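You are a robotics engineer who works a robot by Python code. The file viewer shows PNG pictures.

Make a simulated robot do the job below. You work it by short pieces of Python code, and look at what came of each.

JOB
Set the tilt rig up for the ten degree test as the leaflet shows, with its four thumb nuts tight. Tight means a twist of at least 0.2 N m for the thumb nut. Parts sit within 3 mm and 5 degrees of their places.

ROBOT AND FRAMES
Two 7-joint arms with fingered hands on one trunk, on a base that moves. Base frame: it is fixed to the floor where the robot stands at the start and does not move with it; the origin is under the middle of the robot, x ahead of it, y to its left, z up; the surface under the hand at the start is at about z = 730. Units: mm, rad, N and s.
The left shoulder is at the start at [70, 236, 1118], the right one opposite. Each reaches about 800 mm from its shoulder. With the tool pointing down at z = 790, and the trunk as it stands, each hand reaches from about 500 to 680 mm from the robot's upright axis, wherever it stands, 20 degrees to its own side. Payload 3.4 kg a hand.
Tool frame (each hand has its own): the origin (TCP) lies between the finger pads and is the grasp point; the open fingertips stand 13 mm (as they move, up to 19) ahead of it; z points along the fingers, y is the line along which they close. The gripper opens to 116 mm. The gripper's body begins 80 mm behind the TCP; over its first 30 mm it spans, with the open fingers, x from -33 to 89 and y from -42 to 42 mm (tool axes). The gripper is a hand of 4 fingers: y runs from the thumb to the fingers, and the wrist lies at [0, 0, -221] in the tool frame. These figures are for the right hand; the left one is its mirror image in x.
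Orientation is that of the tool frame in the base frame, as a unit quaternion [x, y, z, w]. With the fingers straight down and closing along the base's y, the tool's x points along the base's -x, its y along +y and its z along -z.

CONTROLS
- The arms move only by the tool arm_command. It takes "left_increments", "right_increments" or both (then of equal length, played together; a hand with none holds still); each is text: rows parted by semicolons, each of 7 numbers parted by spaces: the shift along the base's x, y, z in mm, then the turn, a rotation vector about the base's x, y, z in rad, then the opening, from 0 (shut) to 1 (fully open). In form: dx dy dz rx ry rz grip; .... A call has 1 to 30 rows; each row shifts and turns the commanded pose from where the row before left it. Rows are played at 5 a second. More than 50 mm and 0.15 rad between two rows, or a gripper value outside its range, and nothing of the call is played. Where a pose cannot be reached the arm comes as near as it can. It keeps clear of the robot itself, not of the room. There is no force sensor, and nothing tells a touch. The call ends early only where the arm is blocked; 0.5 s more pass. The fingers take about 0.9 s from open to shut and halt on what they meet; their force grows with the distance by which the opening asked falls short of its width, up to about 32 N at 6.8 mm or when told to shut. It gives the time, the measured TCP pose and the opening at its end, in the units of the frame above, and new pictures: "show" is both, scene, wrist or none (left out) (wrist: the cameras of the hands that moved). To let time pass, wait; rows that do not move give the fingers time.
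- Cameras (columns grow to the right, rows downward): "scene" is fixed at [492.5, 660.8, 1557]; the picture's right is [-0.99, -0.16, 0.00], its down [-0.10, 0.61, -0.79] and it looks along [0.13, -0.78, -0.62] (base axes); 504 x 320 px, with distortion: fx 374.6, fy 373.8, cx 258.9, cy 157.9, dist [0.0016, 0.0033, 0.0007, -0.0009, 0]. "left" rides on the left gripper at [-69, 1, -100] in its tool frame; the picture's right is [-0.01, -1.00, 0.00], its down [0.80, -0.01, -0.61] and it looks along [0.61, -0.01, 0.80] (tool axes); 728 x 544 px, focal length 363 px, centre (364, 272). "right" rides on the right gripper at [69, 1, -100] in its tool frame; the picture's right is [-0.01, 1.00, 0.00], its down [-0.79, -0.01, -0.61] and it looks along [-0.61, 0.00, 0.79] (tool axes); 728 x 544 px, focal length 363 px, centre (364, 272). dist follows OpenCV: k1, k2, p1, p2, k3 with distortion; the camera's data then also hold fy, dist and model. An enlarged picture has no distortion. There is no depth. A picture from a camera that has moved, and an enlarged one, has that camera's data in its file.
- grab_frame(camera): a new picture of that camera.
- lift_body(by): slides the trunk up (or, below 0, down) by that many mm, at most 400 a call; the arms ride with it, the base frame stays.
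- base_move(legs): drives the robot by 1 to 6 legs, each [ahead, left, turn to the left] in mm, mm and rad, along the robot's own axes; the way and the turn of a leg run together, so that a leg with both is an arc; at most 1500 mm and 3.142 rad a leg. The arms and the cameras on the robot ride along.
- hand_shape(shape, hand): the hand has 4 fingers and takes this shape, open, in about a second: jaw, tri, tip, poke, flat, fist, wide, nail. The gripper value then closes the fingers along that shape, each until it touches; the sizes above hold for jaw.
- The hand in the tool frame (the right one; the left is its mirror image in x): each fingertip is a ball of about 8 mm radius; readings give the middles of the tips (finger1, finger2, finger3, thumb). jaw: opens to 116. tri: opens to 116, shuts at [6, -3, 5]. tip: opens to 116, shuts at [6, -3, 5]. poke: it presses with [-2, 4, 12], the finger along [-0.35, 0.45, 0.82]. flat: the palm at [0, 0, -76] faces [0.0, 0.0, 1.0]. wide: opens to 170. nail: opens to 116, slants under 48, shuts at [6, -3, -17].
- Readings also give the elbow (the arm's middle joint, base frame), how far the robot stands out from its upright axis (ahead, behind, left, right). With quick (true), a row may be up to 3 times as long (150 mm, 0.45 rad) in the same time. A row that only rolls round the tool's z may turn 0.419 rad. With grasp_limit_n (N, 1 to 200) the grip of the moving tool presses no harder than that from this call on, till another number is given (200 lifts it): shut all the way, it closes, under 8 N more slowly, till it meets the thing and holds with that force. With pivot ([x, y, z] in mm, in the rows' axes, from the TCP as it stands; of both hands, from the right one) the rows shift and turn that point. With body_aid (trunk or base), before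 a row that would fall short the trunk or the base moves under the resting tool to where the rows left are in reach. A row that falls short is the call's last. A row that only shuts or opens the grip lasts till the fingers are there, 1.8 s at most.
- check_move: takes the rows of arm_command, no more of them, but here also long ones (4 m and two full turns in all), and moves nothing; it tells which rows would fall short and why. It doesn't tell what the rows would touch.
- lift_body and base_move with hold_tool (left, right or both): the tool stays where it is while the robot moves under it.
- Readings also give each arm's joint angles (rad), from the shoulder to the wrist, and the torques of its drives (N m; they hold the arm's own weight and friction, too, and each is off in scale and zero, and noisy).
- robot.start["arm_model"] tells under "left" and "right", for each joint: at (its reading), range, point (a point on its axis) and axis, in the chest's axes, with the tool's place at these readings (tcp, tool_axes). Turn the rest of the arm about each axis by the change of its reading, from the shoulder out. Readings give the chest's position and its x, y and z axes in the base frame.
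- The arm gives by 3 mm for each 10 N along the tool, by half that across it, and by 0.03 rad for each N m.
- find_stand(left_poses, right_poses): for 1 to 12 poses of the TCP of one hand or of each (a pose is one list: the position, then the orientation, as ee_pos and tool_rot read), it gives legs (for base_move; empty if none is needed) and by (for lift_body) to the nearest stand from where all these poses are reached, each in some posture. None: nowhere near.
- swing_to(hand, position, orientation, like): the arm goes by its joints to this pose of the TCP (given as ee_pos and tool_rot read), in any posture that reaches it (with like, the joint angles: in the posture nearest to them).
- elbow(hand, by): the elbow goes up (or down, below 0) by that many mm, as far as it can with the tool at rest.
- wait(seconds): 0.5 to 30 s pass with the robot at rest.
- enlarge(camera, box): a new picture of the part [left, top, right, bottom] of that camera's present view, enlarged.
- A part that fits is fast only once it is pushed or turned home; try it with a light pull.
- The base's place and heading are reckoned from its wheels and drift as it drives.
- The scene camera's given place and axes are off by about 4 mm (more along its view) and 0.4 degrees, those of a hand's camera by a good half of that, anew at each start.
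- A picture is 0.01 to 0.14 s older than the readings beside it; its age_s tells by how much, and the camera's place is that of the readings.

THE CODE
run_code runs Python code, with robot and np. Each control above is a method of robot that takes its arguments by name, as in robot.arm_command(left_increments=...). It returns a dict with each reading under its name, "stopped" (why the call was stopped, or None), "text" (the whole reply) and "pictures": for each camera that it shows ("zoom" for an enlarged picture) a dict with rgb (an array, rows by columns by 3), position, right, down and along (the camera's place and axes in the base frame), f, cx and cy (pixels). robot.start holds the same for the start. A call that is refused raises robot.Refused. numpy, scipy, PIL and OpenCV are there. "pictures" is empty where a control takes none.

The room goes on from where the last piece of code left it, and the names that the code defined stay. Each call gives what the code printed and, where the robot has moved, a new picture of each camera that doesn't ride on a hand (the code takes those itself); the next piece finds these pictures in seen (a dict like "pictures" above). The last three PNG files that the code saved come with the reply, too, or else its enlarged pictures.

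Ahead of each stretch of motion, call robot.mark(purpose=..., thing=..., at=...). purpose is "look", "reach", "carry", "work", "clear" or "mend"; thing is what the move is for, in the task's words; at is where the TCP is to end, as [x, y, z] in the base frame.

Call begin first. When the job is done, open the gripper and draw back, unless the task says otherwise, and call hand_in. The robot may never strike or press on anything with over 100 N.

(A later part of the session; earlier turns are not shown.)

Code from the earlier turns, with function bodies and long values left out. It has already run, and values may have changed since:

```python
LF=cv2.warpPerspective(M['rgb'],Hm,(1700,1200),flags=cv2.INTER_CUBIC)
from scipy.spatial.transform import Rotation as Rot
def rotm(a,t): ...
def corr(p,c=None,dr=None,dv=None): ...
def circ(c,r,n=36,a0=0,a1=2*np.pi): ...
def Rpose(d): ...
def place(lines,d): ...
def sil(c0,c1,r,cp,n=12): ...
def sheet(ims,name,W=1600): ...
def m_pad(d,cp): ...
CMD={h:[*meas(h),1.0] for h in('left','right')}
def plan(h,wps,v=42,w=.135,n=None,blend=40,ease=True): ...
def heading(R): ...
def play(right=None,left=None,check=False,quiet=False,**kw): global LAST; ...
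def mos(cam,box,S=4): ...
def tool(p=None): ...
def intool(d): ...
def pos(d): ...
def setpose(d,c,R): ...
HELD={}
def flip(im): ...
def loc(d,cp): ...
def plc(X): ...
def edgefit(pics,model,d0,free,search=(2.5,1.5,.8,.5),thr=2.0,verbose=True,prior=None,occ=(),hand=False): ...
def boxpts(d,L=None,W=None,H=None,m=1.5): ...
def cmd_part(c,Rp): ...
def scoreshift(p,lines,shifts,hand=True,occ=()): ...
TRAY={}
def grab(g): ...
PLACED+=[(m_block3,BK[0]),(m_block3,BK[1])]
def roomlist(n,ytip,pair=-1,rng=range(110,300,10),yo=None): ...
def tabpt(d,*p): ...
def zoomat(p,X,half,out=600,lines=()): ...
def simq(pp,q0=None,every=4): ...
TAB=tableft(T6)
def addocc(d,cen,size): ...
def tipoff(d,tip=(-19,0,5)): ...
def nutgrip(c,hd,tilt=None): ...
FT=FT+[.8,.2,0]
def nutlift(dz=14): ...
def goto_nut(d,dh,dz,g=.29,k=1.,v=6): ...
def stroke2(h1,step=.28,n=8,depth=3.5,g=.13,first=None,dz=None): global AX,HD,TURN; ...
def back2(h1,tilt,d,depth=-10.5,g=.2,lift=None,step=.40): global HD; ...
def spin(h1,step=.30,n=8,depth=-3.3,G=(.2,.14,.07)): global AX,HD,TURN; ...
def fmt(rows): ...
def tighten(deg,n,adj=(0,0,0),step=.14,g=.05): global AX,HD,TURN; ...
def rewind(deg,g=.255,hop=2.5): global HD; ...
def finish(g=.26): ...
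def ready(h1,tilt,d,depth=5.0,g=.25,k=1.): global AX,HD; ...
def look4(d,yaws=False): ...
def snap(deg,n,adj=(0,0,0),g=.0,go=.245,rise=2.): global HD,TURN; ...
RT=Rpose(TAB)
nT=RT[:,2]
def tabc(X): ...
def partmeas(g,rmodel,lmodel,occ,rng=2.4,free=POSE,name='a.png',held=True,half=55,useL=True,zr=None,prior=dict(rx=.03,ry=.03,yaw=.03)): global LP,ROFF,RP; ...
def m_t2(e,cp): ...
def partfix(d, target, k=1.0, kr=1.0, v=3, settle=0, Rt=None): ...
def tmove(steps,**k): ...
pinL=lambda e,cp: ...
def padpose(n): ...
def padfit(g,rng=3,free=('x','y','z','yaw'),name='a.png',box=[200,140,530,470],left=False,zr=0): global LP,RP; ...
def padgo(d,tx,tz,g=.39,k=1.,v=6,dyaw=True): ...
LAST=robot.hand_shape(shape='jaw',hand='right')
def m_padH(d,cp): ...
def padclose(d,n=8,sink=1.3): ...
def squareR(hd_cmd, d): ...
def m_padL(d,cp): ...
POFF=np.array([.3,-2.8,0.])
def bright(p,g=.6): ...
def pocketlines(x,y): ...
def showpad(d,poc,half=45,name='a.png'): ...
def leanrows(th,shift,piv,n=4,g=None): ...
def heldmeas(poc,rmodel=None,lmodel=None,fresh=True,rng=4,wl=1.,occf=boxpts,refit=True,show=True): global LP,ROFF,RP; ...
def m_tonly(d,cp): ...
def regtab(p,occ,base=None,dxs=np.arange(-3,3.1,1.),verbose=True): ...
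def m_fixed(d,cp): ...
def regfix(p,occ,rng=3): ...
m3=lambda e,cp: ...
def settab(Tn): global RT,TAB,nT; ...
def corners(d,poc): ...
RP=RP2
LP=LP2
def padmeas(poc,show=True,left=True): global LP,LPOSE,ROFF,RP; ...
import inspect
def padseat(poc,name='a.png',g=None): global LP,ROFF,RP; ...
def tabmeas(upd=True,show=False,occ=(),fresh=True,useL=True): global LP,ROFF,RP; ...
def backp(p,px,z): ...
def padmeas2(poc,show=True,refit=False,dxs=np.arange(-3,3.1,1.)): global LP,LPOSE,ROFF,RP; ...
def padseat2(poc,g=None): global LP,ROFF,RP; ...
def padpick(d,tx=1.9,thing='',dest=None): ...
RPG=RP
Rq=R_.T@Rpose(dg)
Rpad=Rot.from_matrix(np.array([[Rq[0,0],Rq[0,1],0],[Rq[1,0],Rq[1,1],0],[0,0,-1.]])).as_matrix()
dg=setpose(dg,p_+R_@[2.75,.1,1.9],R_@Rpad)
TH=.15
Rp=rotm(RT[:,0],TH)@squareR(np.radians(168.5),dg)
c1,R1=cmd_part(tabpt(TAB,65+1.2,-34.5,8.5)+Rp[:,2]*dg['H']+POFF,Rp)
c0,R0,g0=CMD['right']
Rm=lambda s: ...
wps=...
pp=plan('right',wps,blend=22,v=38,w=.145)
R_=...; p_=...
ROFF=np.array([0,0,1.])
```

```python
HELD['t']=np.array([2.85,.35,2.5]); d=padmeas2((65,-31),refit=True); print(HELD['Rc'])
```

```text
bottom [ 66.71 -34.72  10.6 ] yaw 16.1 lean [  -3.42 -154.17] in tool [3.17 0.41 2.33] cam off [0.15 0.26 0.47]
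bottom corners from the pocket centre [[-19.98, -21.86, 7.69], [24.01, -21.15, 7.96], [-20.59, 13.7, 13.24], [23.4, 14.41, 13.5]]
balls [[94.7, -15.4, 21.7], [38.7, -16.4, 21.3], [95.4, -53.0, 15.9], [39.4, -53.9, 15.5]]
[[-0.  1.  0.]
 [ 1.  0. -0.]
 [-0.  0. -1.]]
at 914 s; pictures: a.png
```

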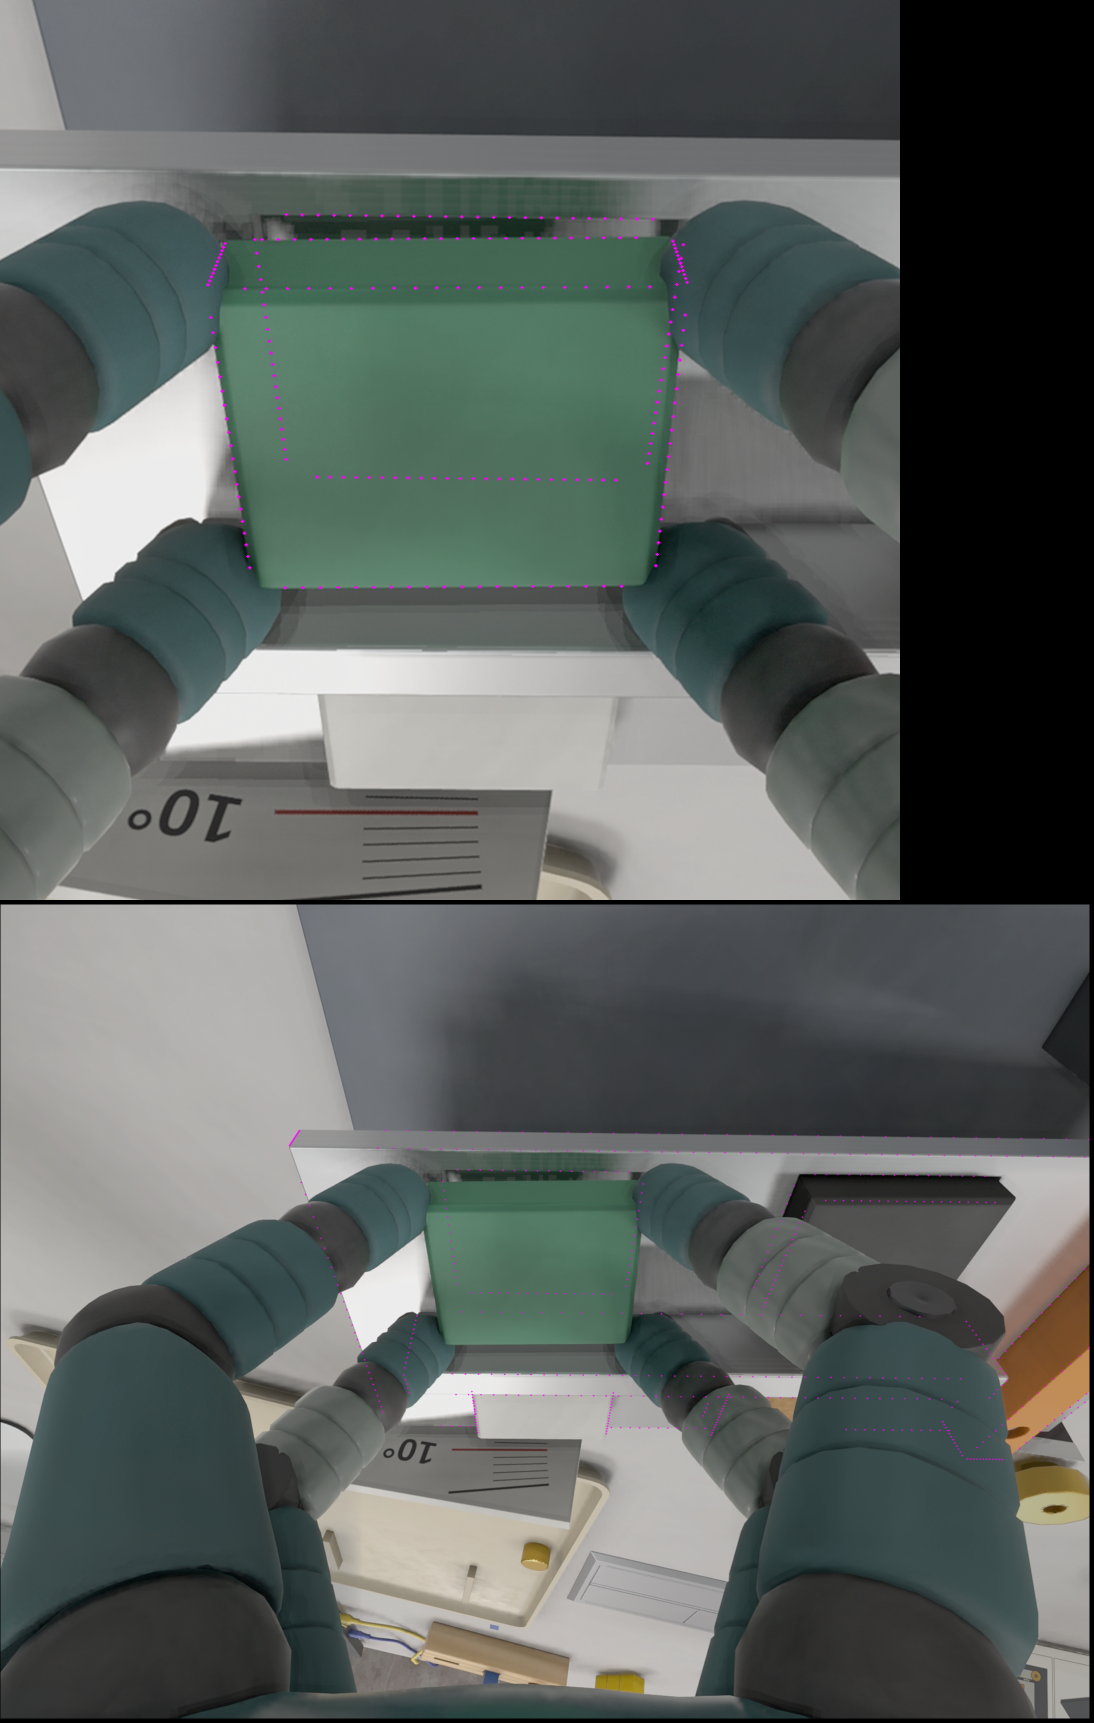

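```python
c0,R0,g0=CMD['right']
robot.mark(purpose='carry',thing='green pad',at=list(c0+RT@[-1.5,3.3,-6.2]))
play([[c0+RT@s,rotm(nT,a)@R0,g0] for s,a in (([-.9,1.8,-2.2],-.008),([-1.5,3.0,-4.5],-.015),([-1.5,3.3,-6.0],-.015))])
d=padmeas2((65,-31),refit=True)
```

```text
r t 914.9 pos [ 361.3 -334.9  829.9] err [-1.51  2.41  2.35] rot err [-2.85  2.38 -6.06] hd 170.0 gap 39.7 q [ 1.5   0.45 -1.77  2.27  1.47 -1.65  1.14] chest [ 104.  -441.5 1115.8] 
bottom [ 66.1  -31.79   4.03] yaw 0.5 lean [  -3.6  -151.06] in tool [3.22 0.46 2.21] cam off [-0.44  2.16  1.46]
bottom corners from the pocket centre [[-20.88, -18.6, 1.23], [23.12, -18.58, 1.39], [-20.92, 16.99, 6.67], [23.08, 17.01, 6.83]]
balls [[94.5, -12.9, 14.9], [38.5, -12.9, 14.6], [94.5, -50.5, 9.2], [38.5, -50.4, 9.0]]
at 915 s; pictures: scene, a.png
```

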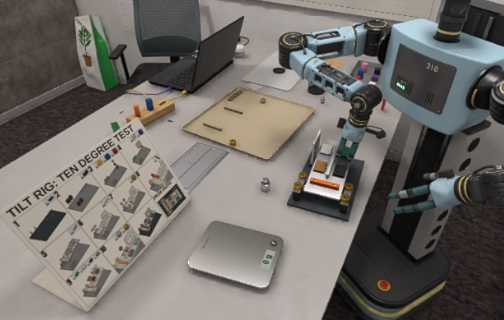

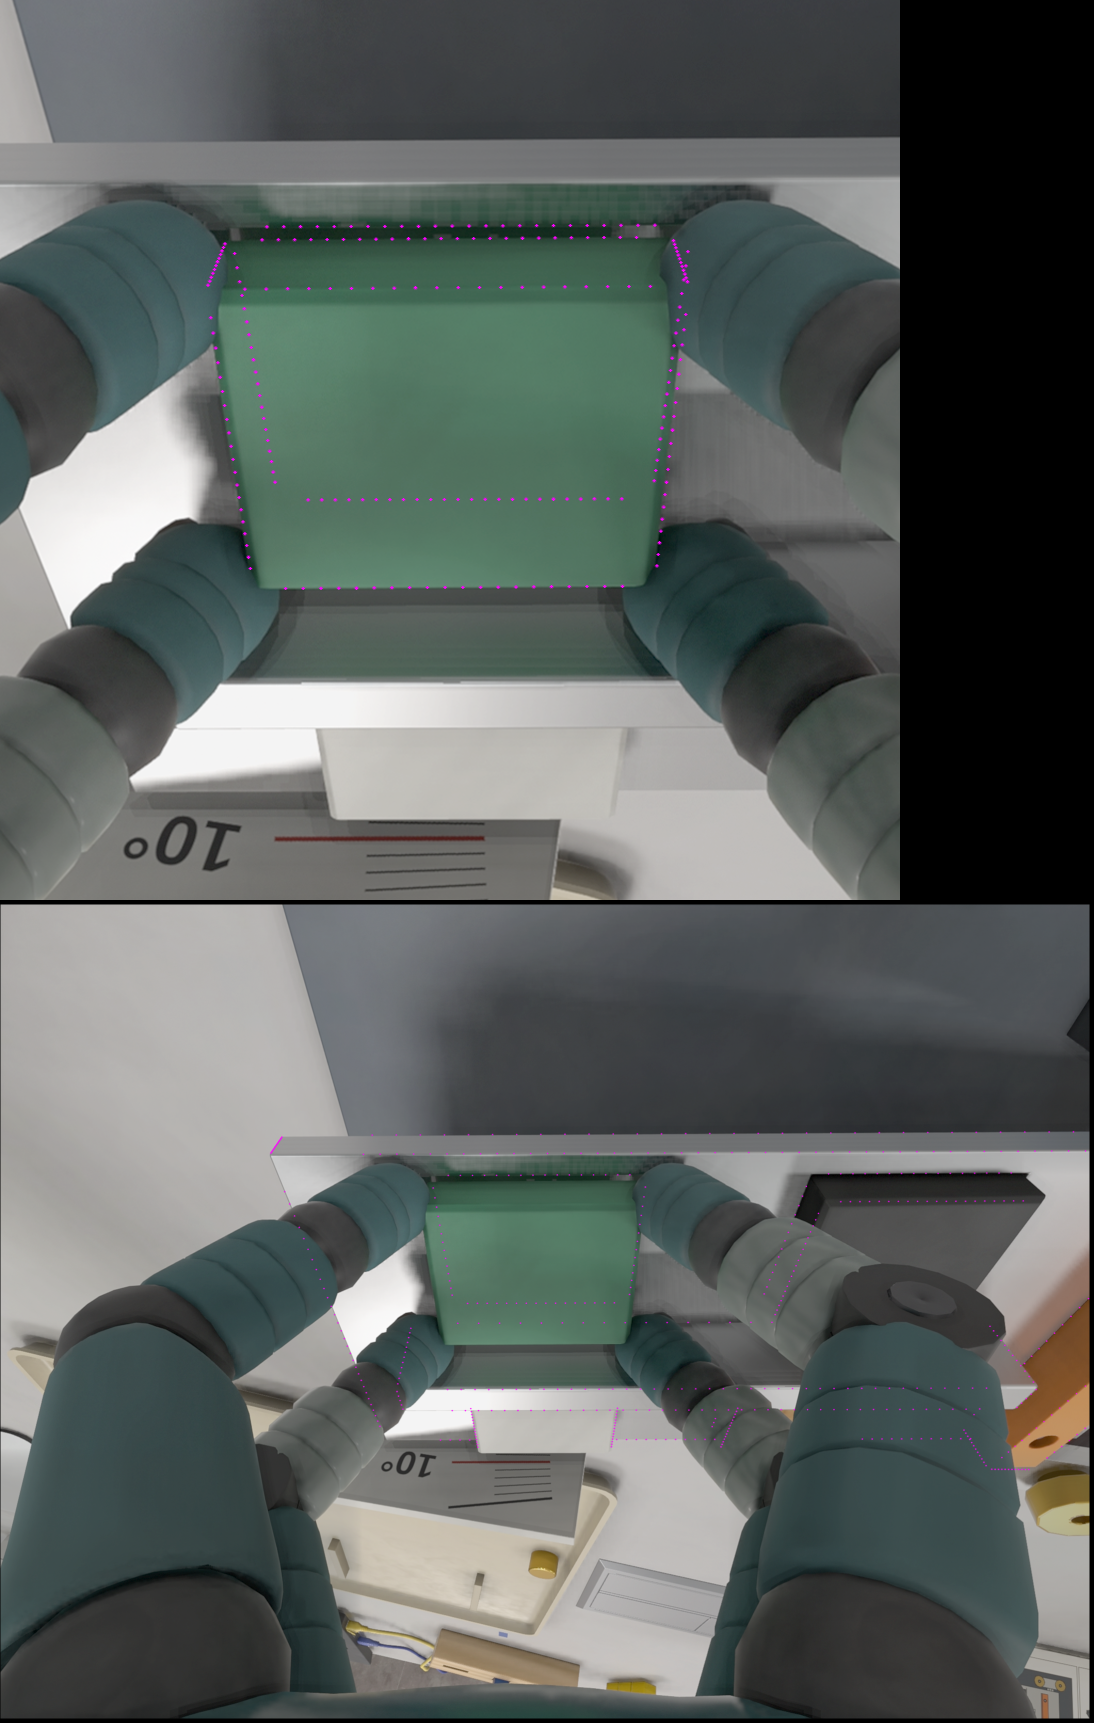

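```python
robot.mark(purpose='carry',thing='green pad',at=list(CMD['right'][0]+RT@[-1.2,.9,0]))
tmove([(-.7,.5,0),(-1.2,.9,0)])
d=padmeas2((65,-31),refit=True)
```

```text
r t 915.9 pos [ 362.6 -334.4  828.9] err [-1.32  1.93  1.55] rot err [-1.    2.39 -3.95] hd 170.1 gap 39.6 q [ 1.5   0.45 -1.77  2.26  1.47 -1.64  1.13] chest [ 103.8 -441.6 1115.7] 
bottom [ 64.73 -31.39   3.76] yaw -2.5 lean [  -2.61 -150.41] in tool [3.23 0.45 2.22] cam off [-0.29  0.74 -0.4 ]
bottom corners from the pocket centre [[-22.31, -18.13, 1.0], [21.69, -18.24, 1.1], [-22.23, 17.46, 6.42], [21.77, 17.35, 6.52]]
balls [[93.2, -12.6, 14.6], [37.2, -12.4, 14.4], [93.1, -50.1, 8.9], [37.1, -50.0, 8.8]]
at 916 s; pictures: scene, a.png
```

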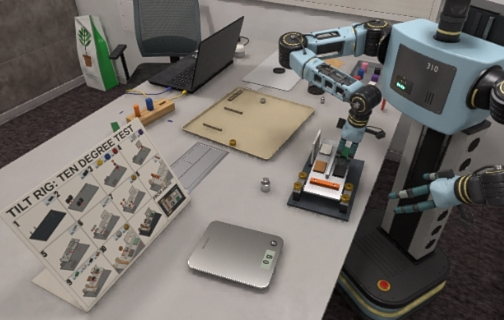

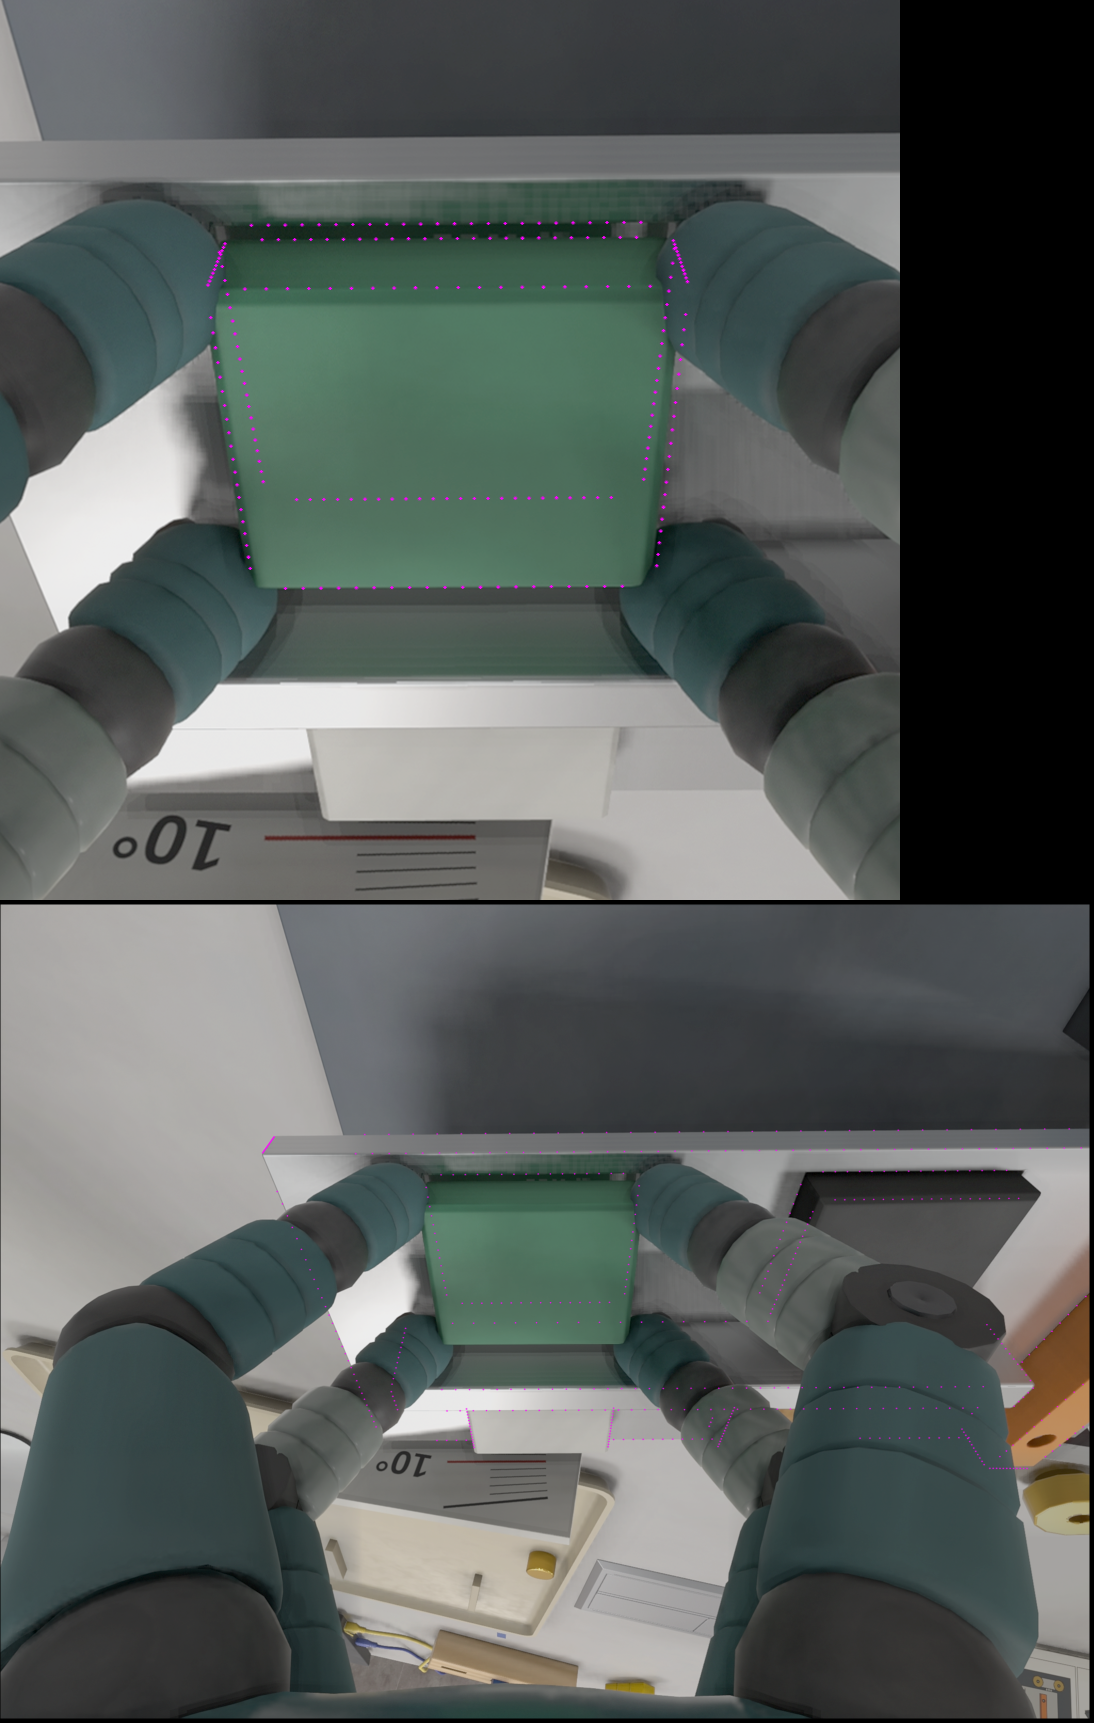

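```python
robot.mark(purpose='clear',thing='green pad',at=list(CMD['right'][0]+RT@[0,-1,1]))
tmove([(.1,0,-.5,.33),(.1,0,-.5,.39),(.1,-.2,-.1,.44),(.1,-1.,1.,.48)])
d=padseat2((65,-31))
R0_=ROFF.copy(); o=tabmeas(False,occ=[boxpts(d)],fresh=False); ROFF=R0_
```

```text
r t 918.8 pos [ 364.2 -336.1  829.4] err [ 1.24 -0.04  1.05] rot err [-1.    2.39 -3.95] hd 170.1 gap 55.8 q [ 1.5   0.46 -1.77  2.27  1.47 -1.65  1.14] chest [ 104.  -441.4 1115.7] 
{'x': 361.53, 'y': -335.62, 'yaw': -1.7431} n 80 in 64 med 0.115
top [ 64.73 -31.13   7.95] yaw 24.1 cam off [-1.9   0.86  0.4 ]
{'x': 424.24, 'y': -185.43, 'z': 742.31, 'yaw': -1.7694, 'ry': 0.0003, 'rx': -0.0046} n 67 in 51 med 0.096
{'x': 424.57, 'y': -185.58, 'z': 742.49, 'yaw': -1.7715, 'ry': 0.0005, 'rx': -0.0017} n 68 in 56 med 0.083
1 right origin [96.96 -2.33 58.79] axle v -2.65 high end v -1.95 yaw 3.2
1 left origin [96.64 -0.   58.79] axle v -1.04 high end v 1.26 yaw 10.7
2 right origin [96.58 -0.22 58.79] axle v -0.98 high end v 0.72 yaw 7.9
at 919 s; pictures: scene, a.png
```

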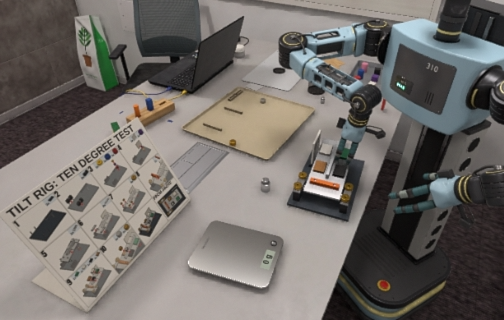

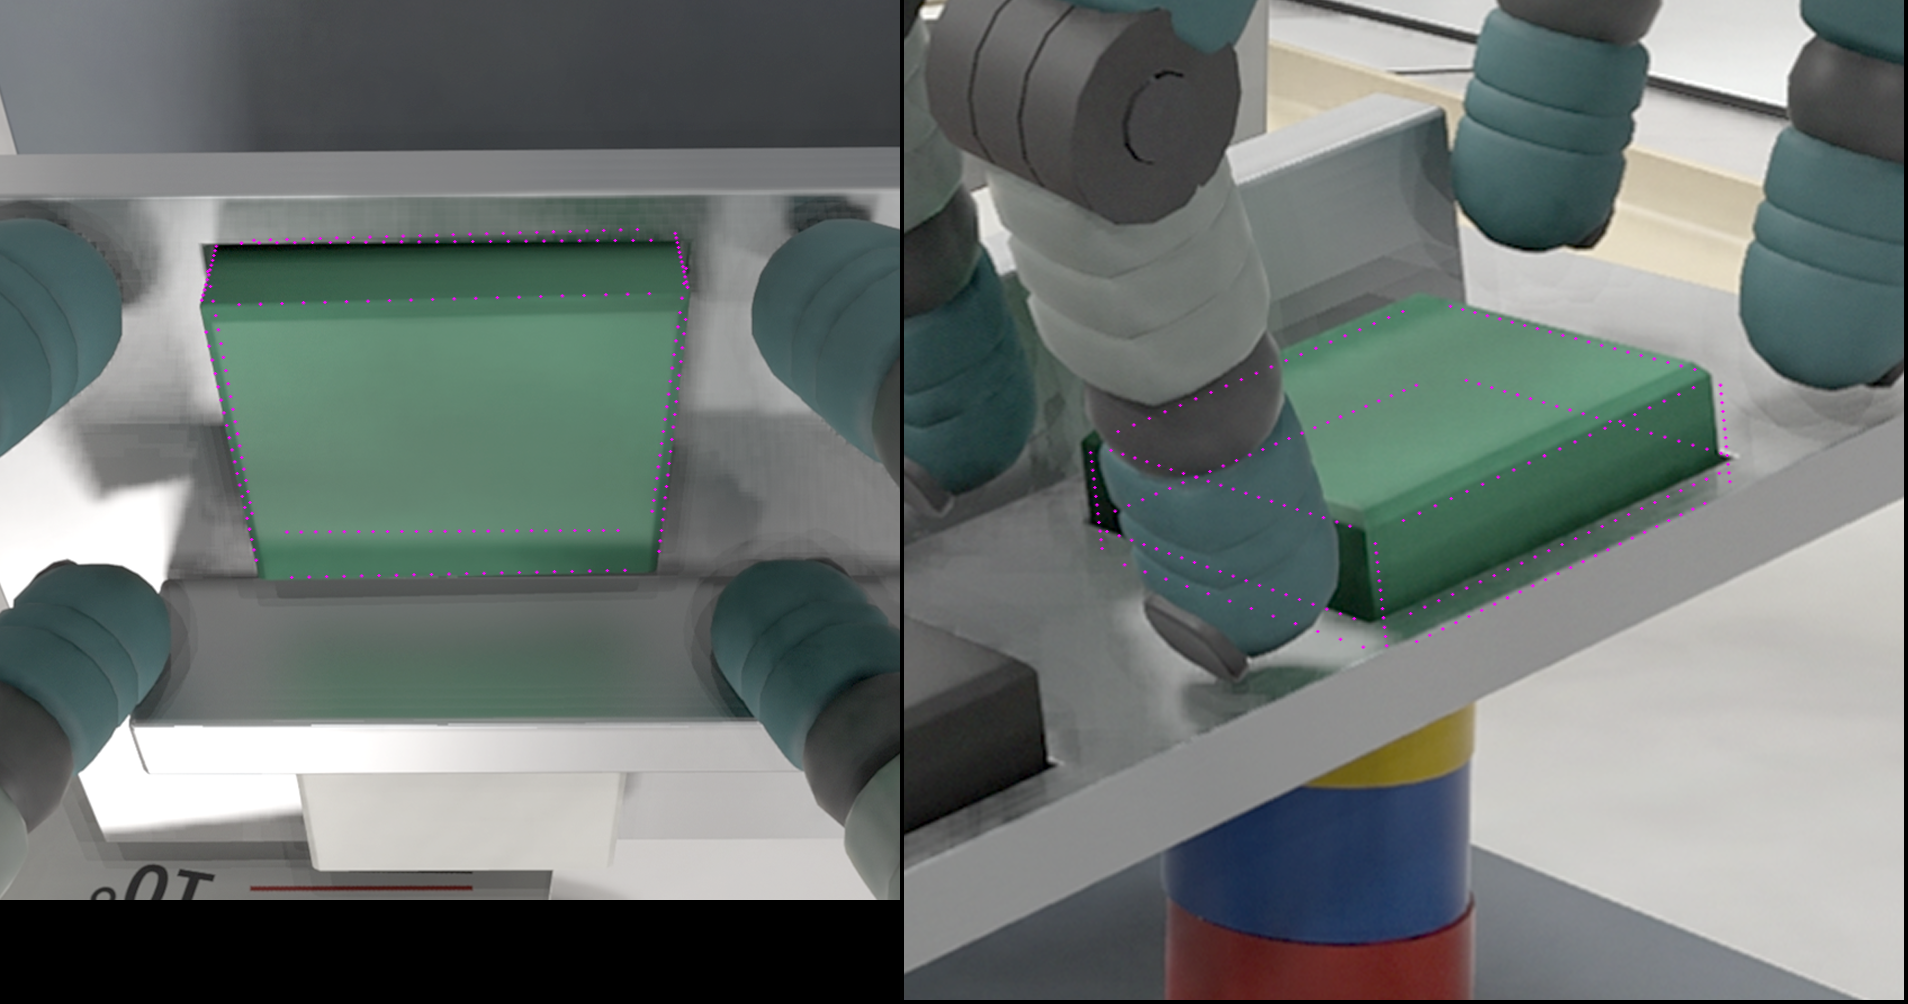

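```python
settab(o[1])
GRN=setpose(HELD['d'],tabpt(TAB,64.7,-31.1,7.9),RT@rotm([0,0,1],.02)); PLACED.append((m_pad,GRN)); addocc(GRN,(0,0,-4.4),(44,36,11)); TRAY.pop('green')
print(type(LF), getattr(LF,'shape',None))
from PIL import Image
Image.fromarray(np.asarray(LF).astype('uint8')).resize((1800,int(1800*LF.shape[0]/LF.shape[1])),Image.LANCZOS).save('b.png')
cl=corr(LP)['position']; sheet([flip(zoomat(bright(LP),pos(GRN)-[0,0,8],45,1000,m_padH(GRN,cl))['rgb'])],'a.png',1000)
```

```text
<class 'numpy.ndarray'> (1200, 1700, 3)
at 919 s; pictures: b.png, a.png
```

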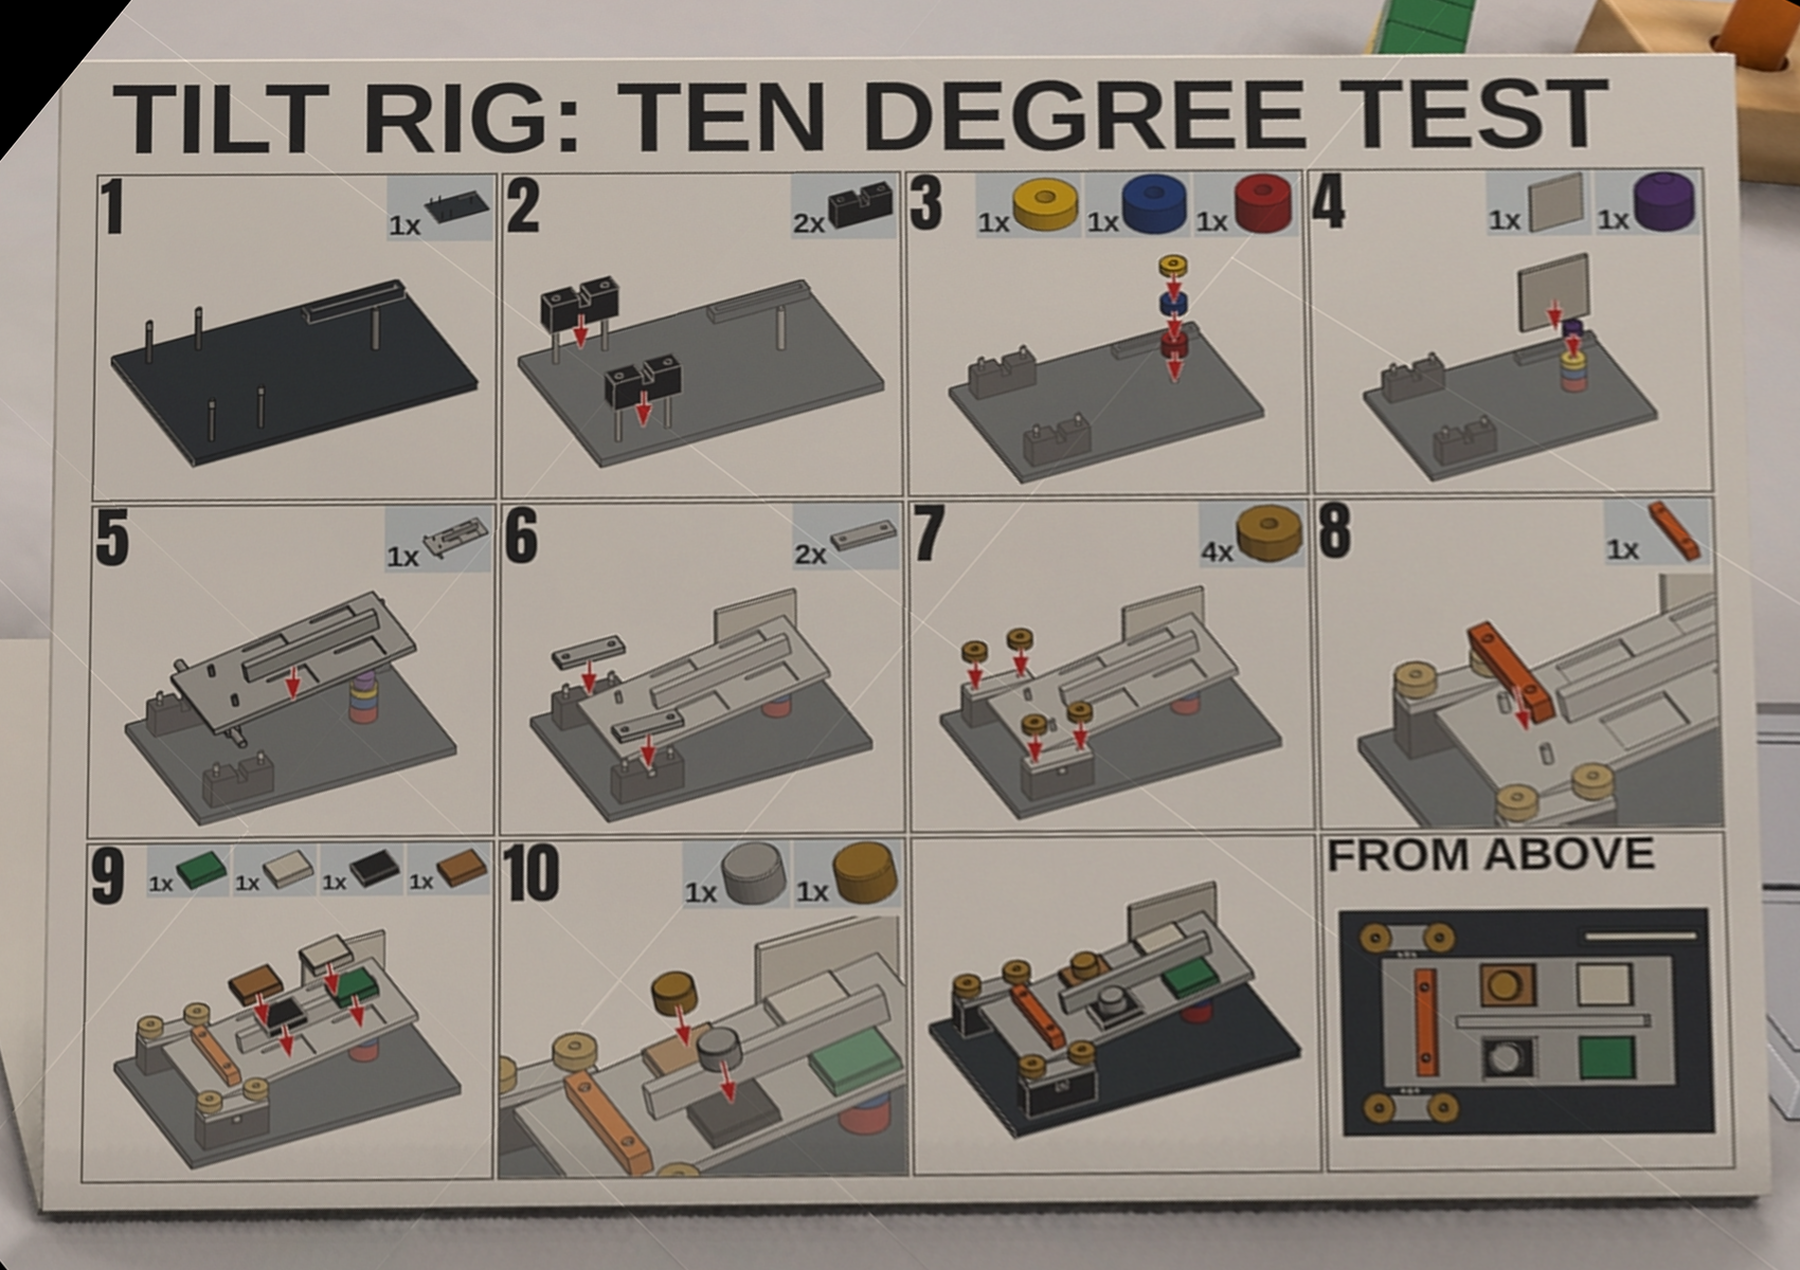

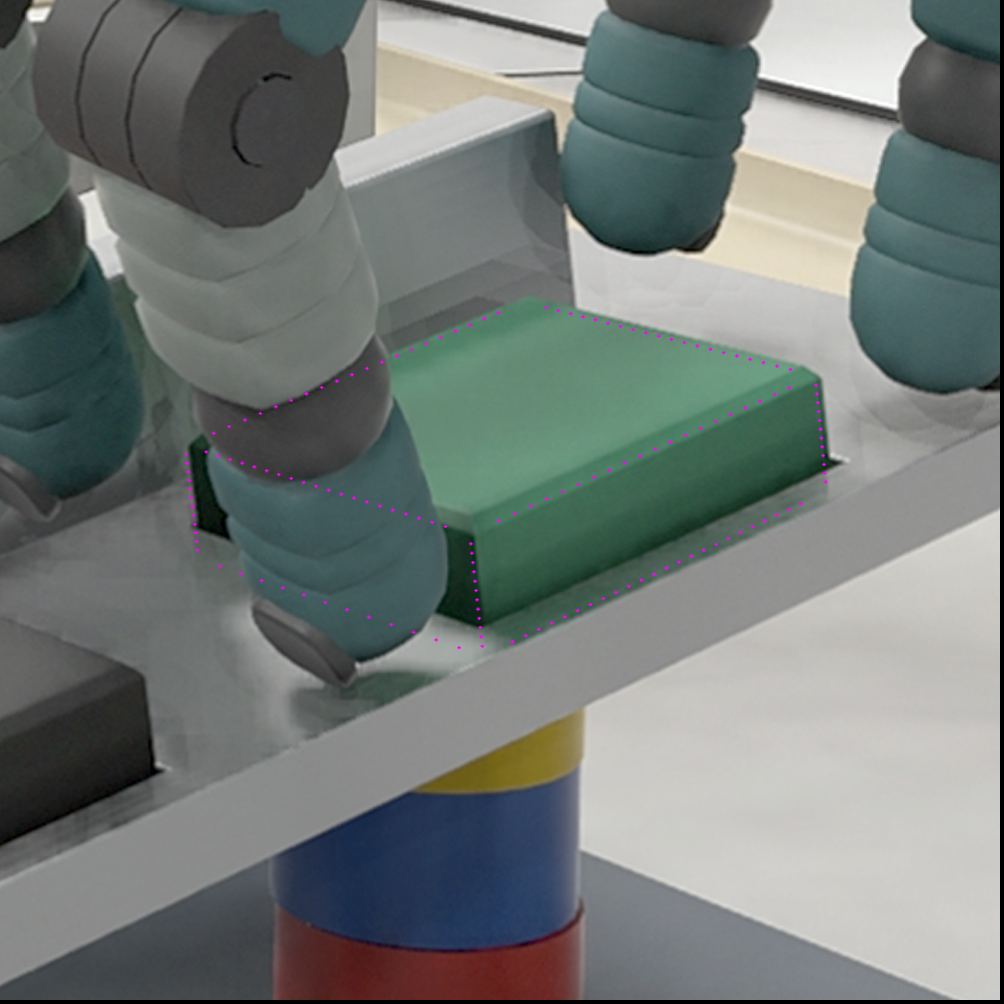

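```python
def m_disc(d,cp):
    # d: centre of the bottom at z-H; bevelled top
    c=loc(d,cp); a=np.arctan2(c[1],c[0]); hw=np.arccos(min(.99,d['r']/max(1e-3,np.hypot(c[0],c[1])))); b=d['b']
    L=[circ([0,0,0],d['r']-b,48),circ([0,0,-b],d['r'],24,a-hw*1.1,a+hw*1.1),circ([0,0,-d['H']+d.get('bb',0)],d['r'],24,a-hw*.95,a+hw*.95)]+sil([0,0,-b-.5],[0,0,-d['H']+1],d['r'],c,8)
    return place(L,d)
DS=dict(x=707.4,y=-770,z=748.7,r=12,H=14,b=1.,rx=0,ry=0,yaw=0)
cp=corr(RPG)['position']; G=np.array([[a,b_,0] for a in np.arange(-5,5.01,.3) for b_ in np.arange(-5,5.01,.3)])
g=setpose(DS,pos(DS)+G[scoreshift(RPG,m_disc(DS,cp),G).argmax()],np.eye(3)); print(g)
sheet([zoomat(bright(RPG),pos(g)-[0,0,6],20,1000,m_disc(g,cp))['rgb']],'a.png',1000)
```

```text
{'x': np.float64(707.8), 'y': np.float64(-769.9), 'z': np.float64(748.7), 'r': 12, 'H': 14, 'b': 1.0, 'rx': np.float64(0.0), 'ry': np.float64(0.0), 'yaw': np.float64(0.0)}
at 919 s; pictures: a.png
```

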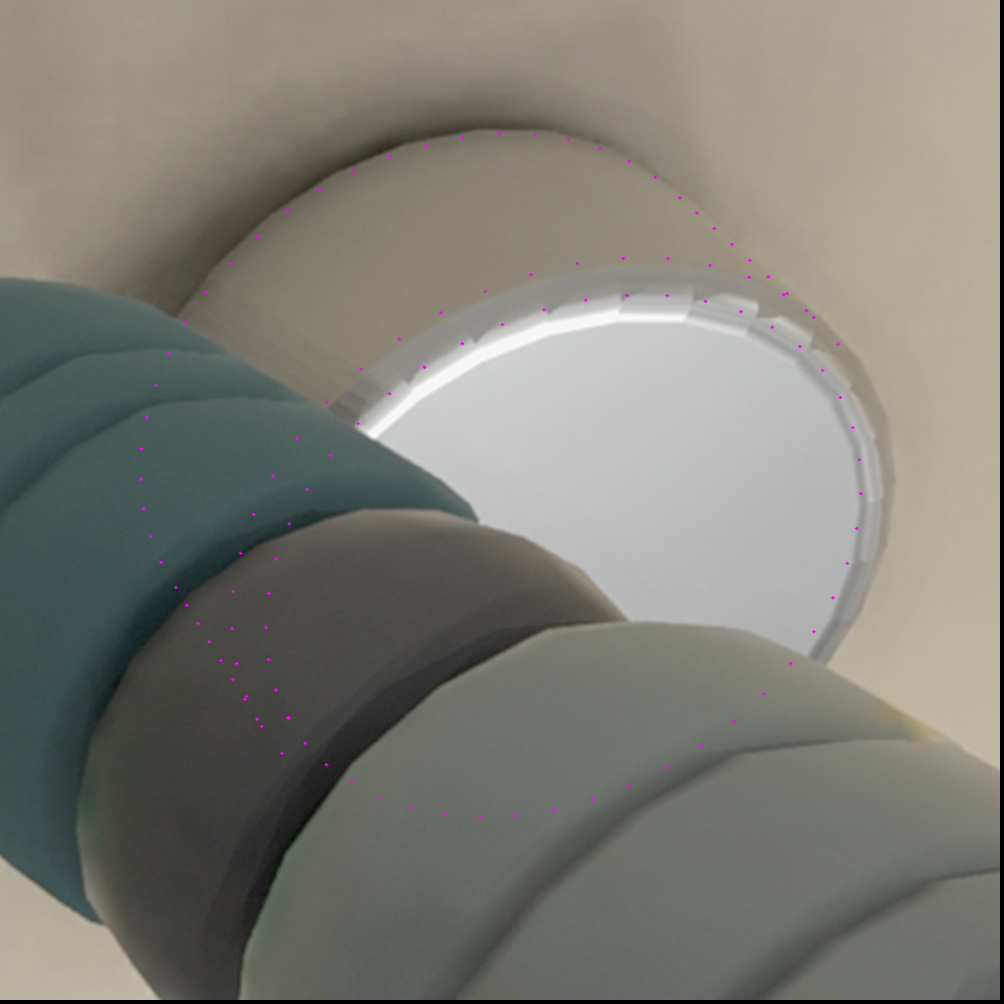

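```python
c0,R0,g0=CMD['right']; DT=-.14
hov,Rs=nutgrip([707.6,-768.5,747.7+19],np.radians(182),DT)
Rm=lambda s:Rot.from_rotvec(Rot.from_matrix(Rs@R0.T).as_rotvec()*s).as_matrix()@R0
wps=[(c0+RT@[0,-2,16],R0,.48),(c0+RT@[0,-3,58],R0,.48),(np.array([460,-335,884.]),Rm(.25),.45),(np.array([570,-435,878.]),Rm(.5),.4),(hov+[-12,25,50],Rm(.97),.33),(hov+[0,0,15],Rs,.32),(hov,Rs,.32)]
pp=plan('right',wps,blend=20,w=.145,v=44); ok=play(pp,check=True); simq(pp,every=4)
for p_,R_,g_ in pp: print(plc(p_).round(0),'%.0f'%heading(R_),end=' ')
```

```text
18 rows: every row is in reach
right 
0 [ 362. -333.  847.] hd 170 [ 1.52  0.46 -1.73  2.27  1.52 -1.67  1.13] 0.000
4 [ 486. -359.  883.] hd 174 [ 1.58  0.93 -1.63  2.24  1.56 -1.66  0.54] 0.000
8 [ 588. -486.  869.] hd 177 [ 1.56  1.52 -1.66  2.21  1.53 -1.58 -0.12] 0.000
12 [ 643. -642.  842.] hd 180 [ 1.52  1.89 -1.71  1.98  1.55 -1.49 -0.79] 0.000
16 [ 691. -768.  788.] hd 182 [ 1.5   1.85 -1.87  1.45  1.67 -1.35 -1.33] 0.000
17 [ 691. -769.  774.] hd 182 [ 1.49  1.82 -1.91  1.43  1.69 -1.3  -1.35] 0.000
[156. -32. 105.] 170 [150. -26. 140.] 171 [145.  15. 142.] 172 [141.  56. 142.] 173 [157.  94. 140.] 174 [179. 130. 139.] 174 [200. 166. 137.] 175 [226. 198. 134.] 176 [262. 220. 127.] 177 [297. 241. 120.] 177 [332. 262. 113.] 178 [368. 284. 107.] 179 [403. 305. 100.] 180 [439. 326.  93.] 180 [474. 347.  86.] 181 [505. 367.  69.] 182 [518. 377.  46.] 182 [519. 378.  32.] 182
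at 919 s; pictures: scene
```

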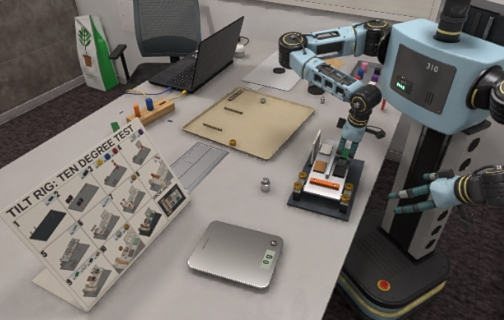

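```python
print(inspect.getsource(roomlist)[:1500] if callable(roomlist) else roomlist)
S=robot.enlarge(camera='scene',box=[220,30,380,130])['pictures']['zoom']
for nm,px in (('cup foot',(317,93)),):
    sc=seen['scene']; r=np.array(sc['along'])+np.array(sc['right'])*(px[0]-sc['cx'])/sc['f']+np.array(sc['down'])*(px[1]-sc['cy'])/sc['f']; print(nm,np.array(sc['position'])+r*(730-sc['position'][2])/r[2])
```

```text
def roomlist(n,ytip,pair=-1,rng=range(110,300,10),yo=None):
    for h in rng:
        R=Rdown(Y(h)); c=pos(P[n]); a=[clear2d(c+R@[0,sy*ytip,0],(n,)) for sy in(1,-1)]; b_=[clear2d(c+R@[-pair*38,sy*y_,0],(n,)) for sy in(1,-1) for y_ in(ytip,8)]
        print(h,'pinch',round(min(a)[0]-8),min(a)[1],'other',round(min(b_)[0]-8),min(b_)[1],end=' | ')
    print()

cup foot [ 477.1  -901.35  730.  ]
at 919 s; pictures: 5628_zoom.png
```

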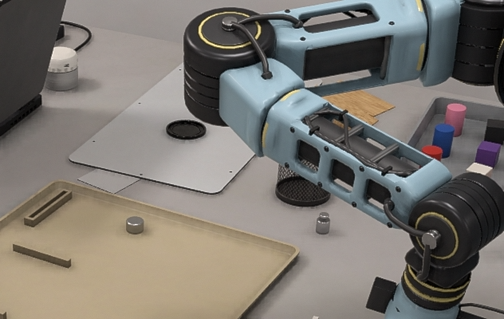

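```python
robot.mark(purpose='reach',thing='steel disc',at=list(hov)); play(pp)
def discfit(g,rng=4,zr=0,free=('x','y','z'),box=[230,170,500,440],srch=(.8,.5,.4),prior=None):
    global RP
    RP=mos('right',box,5); cp=corr(RP)['position']
    G=np.array([[a,b_,c_] for a in np.arange(-rng,rng+.01,.35) for b_ in np.arange(-rng,rng+.01,.35) for c_ in np.arange(-zr,zr+.01,.8)])
    g=setpose(g,pos(g)+G[scoreshift(RP,m_disc(g,cp),G).argmax()],Rpose(g))
    d=edgefit([RP],m_disc,g,list(free),search=srch,thr=1,hand=True,prior=prior); print('top in tool - FT',intool(d)-FT,'world off',tipoff(d,FT),LAST['right_fingertips'])
    sheet([zoomat(bright(RP),pos(d)-[0,0,5],34,1200,m_disc(d,cp))['rgb']],'a.png',1200); return d
DS=dict(x=707.6,y=-769.5,z=748.7,r=12,H=15,b=1.5,rx=0,ry=0,yaw=0)
ds=discfit(DS,zr=1.6)
```

```text
r t 923.7 pos [ 692.4 -769.5  776.8] err [ 0.97 -0.14  2.47] rot err [-2.21  2.15 -8.68] hd 181.5 gap 36.9 q [ 1.41  1.83 -1.84  1.45  1.71 -1.29 -1.32] chest [ 104.  -444.  1116.4] 
{'x': 705.39, 'y': -768.93, 'z': 751.76} n 112 in 107 med 0.029
top in tool - FT [ 0.66  0.23 15.85] world off [ -2.9    0.08 -15.59] [[19.0, 26.9, 4.7], [-19.2, 26.7, 5.3], [-19.0, -27.0, 5.0], [19.1, -26.7, 4.4]]
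at 924 s; pictures: scene, a.png
```

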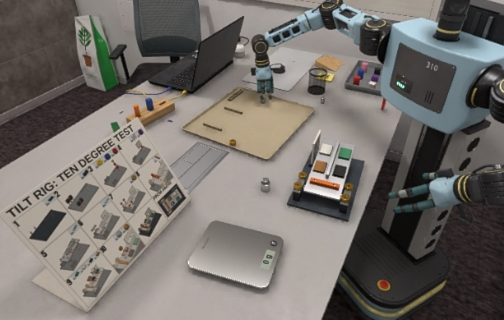

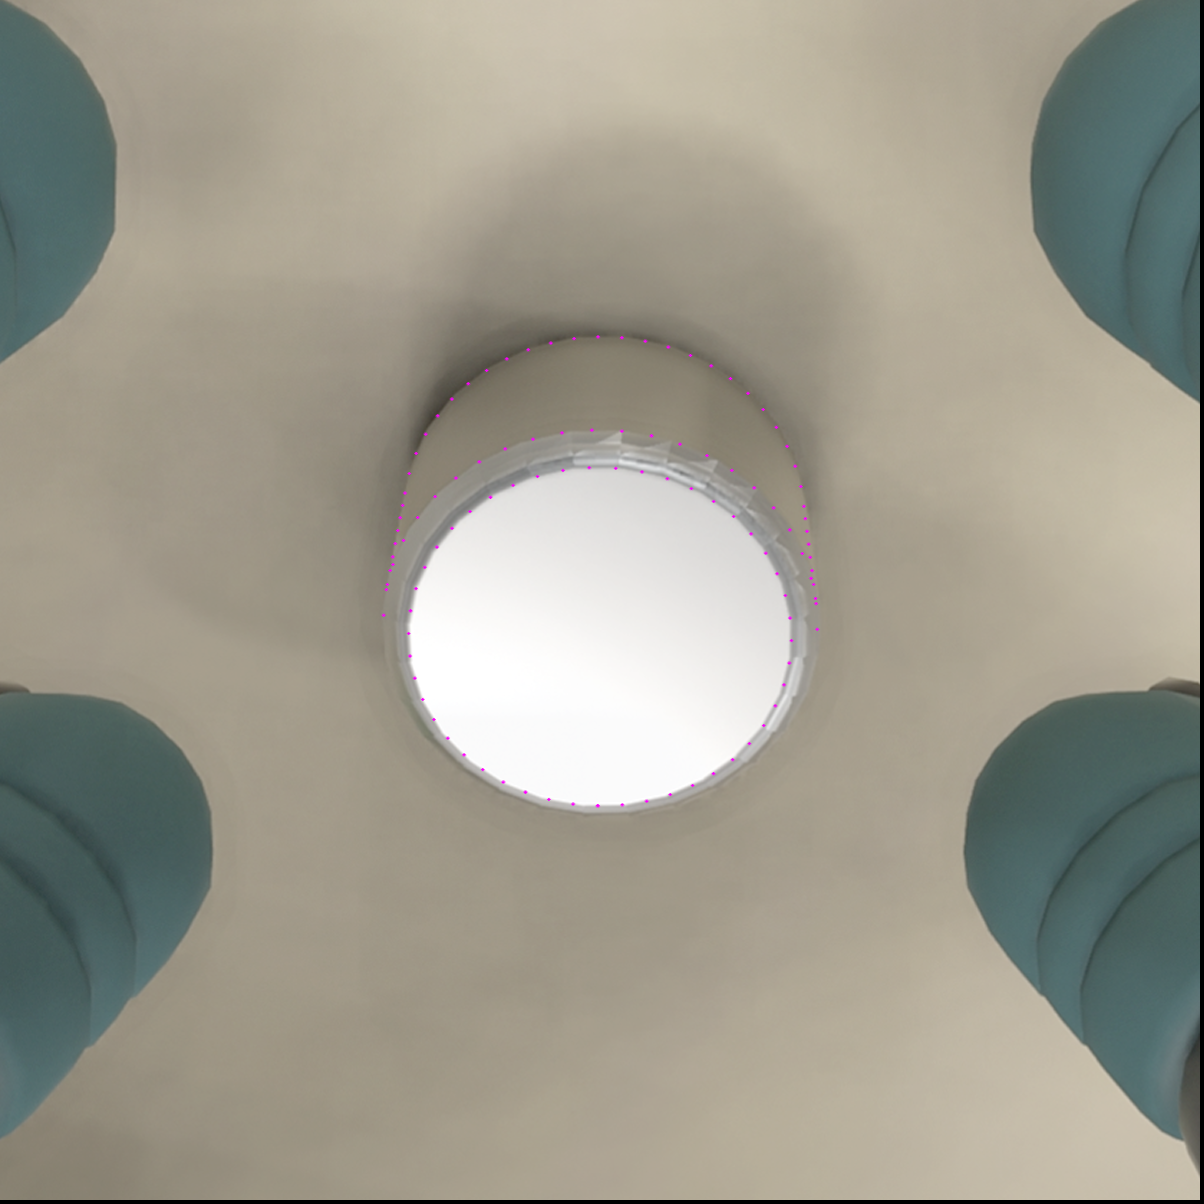

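```python
def m_ds(d,cp):
    s=d['s']/12; return m_disc(dict(d,r=12*s,H=15*s,b=1.5*s,z=734.69+15*s),cp)
for s0 in (11.8,12.,12.3,12.6):
    g=dict(x=707.8,y=-769.9,z=0,s=s0,rx=0,ry=0,yaw=0); cp=corr(RPG)['position']
    G=np.array([[a,b_,0] for a in np.arange(-2,2.01,.2) for b_ in np.arange(-2,2.01,.2)]); sc_=scoreshift(RPG,m_ds(g,cp),G); g['x']+=G[sc_.argmax()][0]; g['y']+=G[sc_.argmax()][1]
    e=edgefit([RPG],m_ds,g,['x','y','s'],search=(.5,.4,.3),thr=1,hand=True); print(sc_.max())
sheet([zoomat(bright(RPG),np.array([e['x'],e['y'],743.]),20,900,m_ds(e,cp))['rgb']],'a.png',900)
```

```text
{'x': 707.91, 'y': -769.95, 's': 12.16} n 64 in 63 med 0.080
132.87986173672607
{'x': 708.02, 'y': -769.92, 's': 12.22} n 60 in 60 med 0.063
143.25172328577605
{'x': 708.05, 'y': -769.78, 's': 12.39} n 60 in 60 med 0.034
134.85714786837394
{'x': 708.06, 'y': -769.78, 's': 12.4} n 59 in 59 med 0.028
130.73691372863544
at 924 s; pictures: a.png
```

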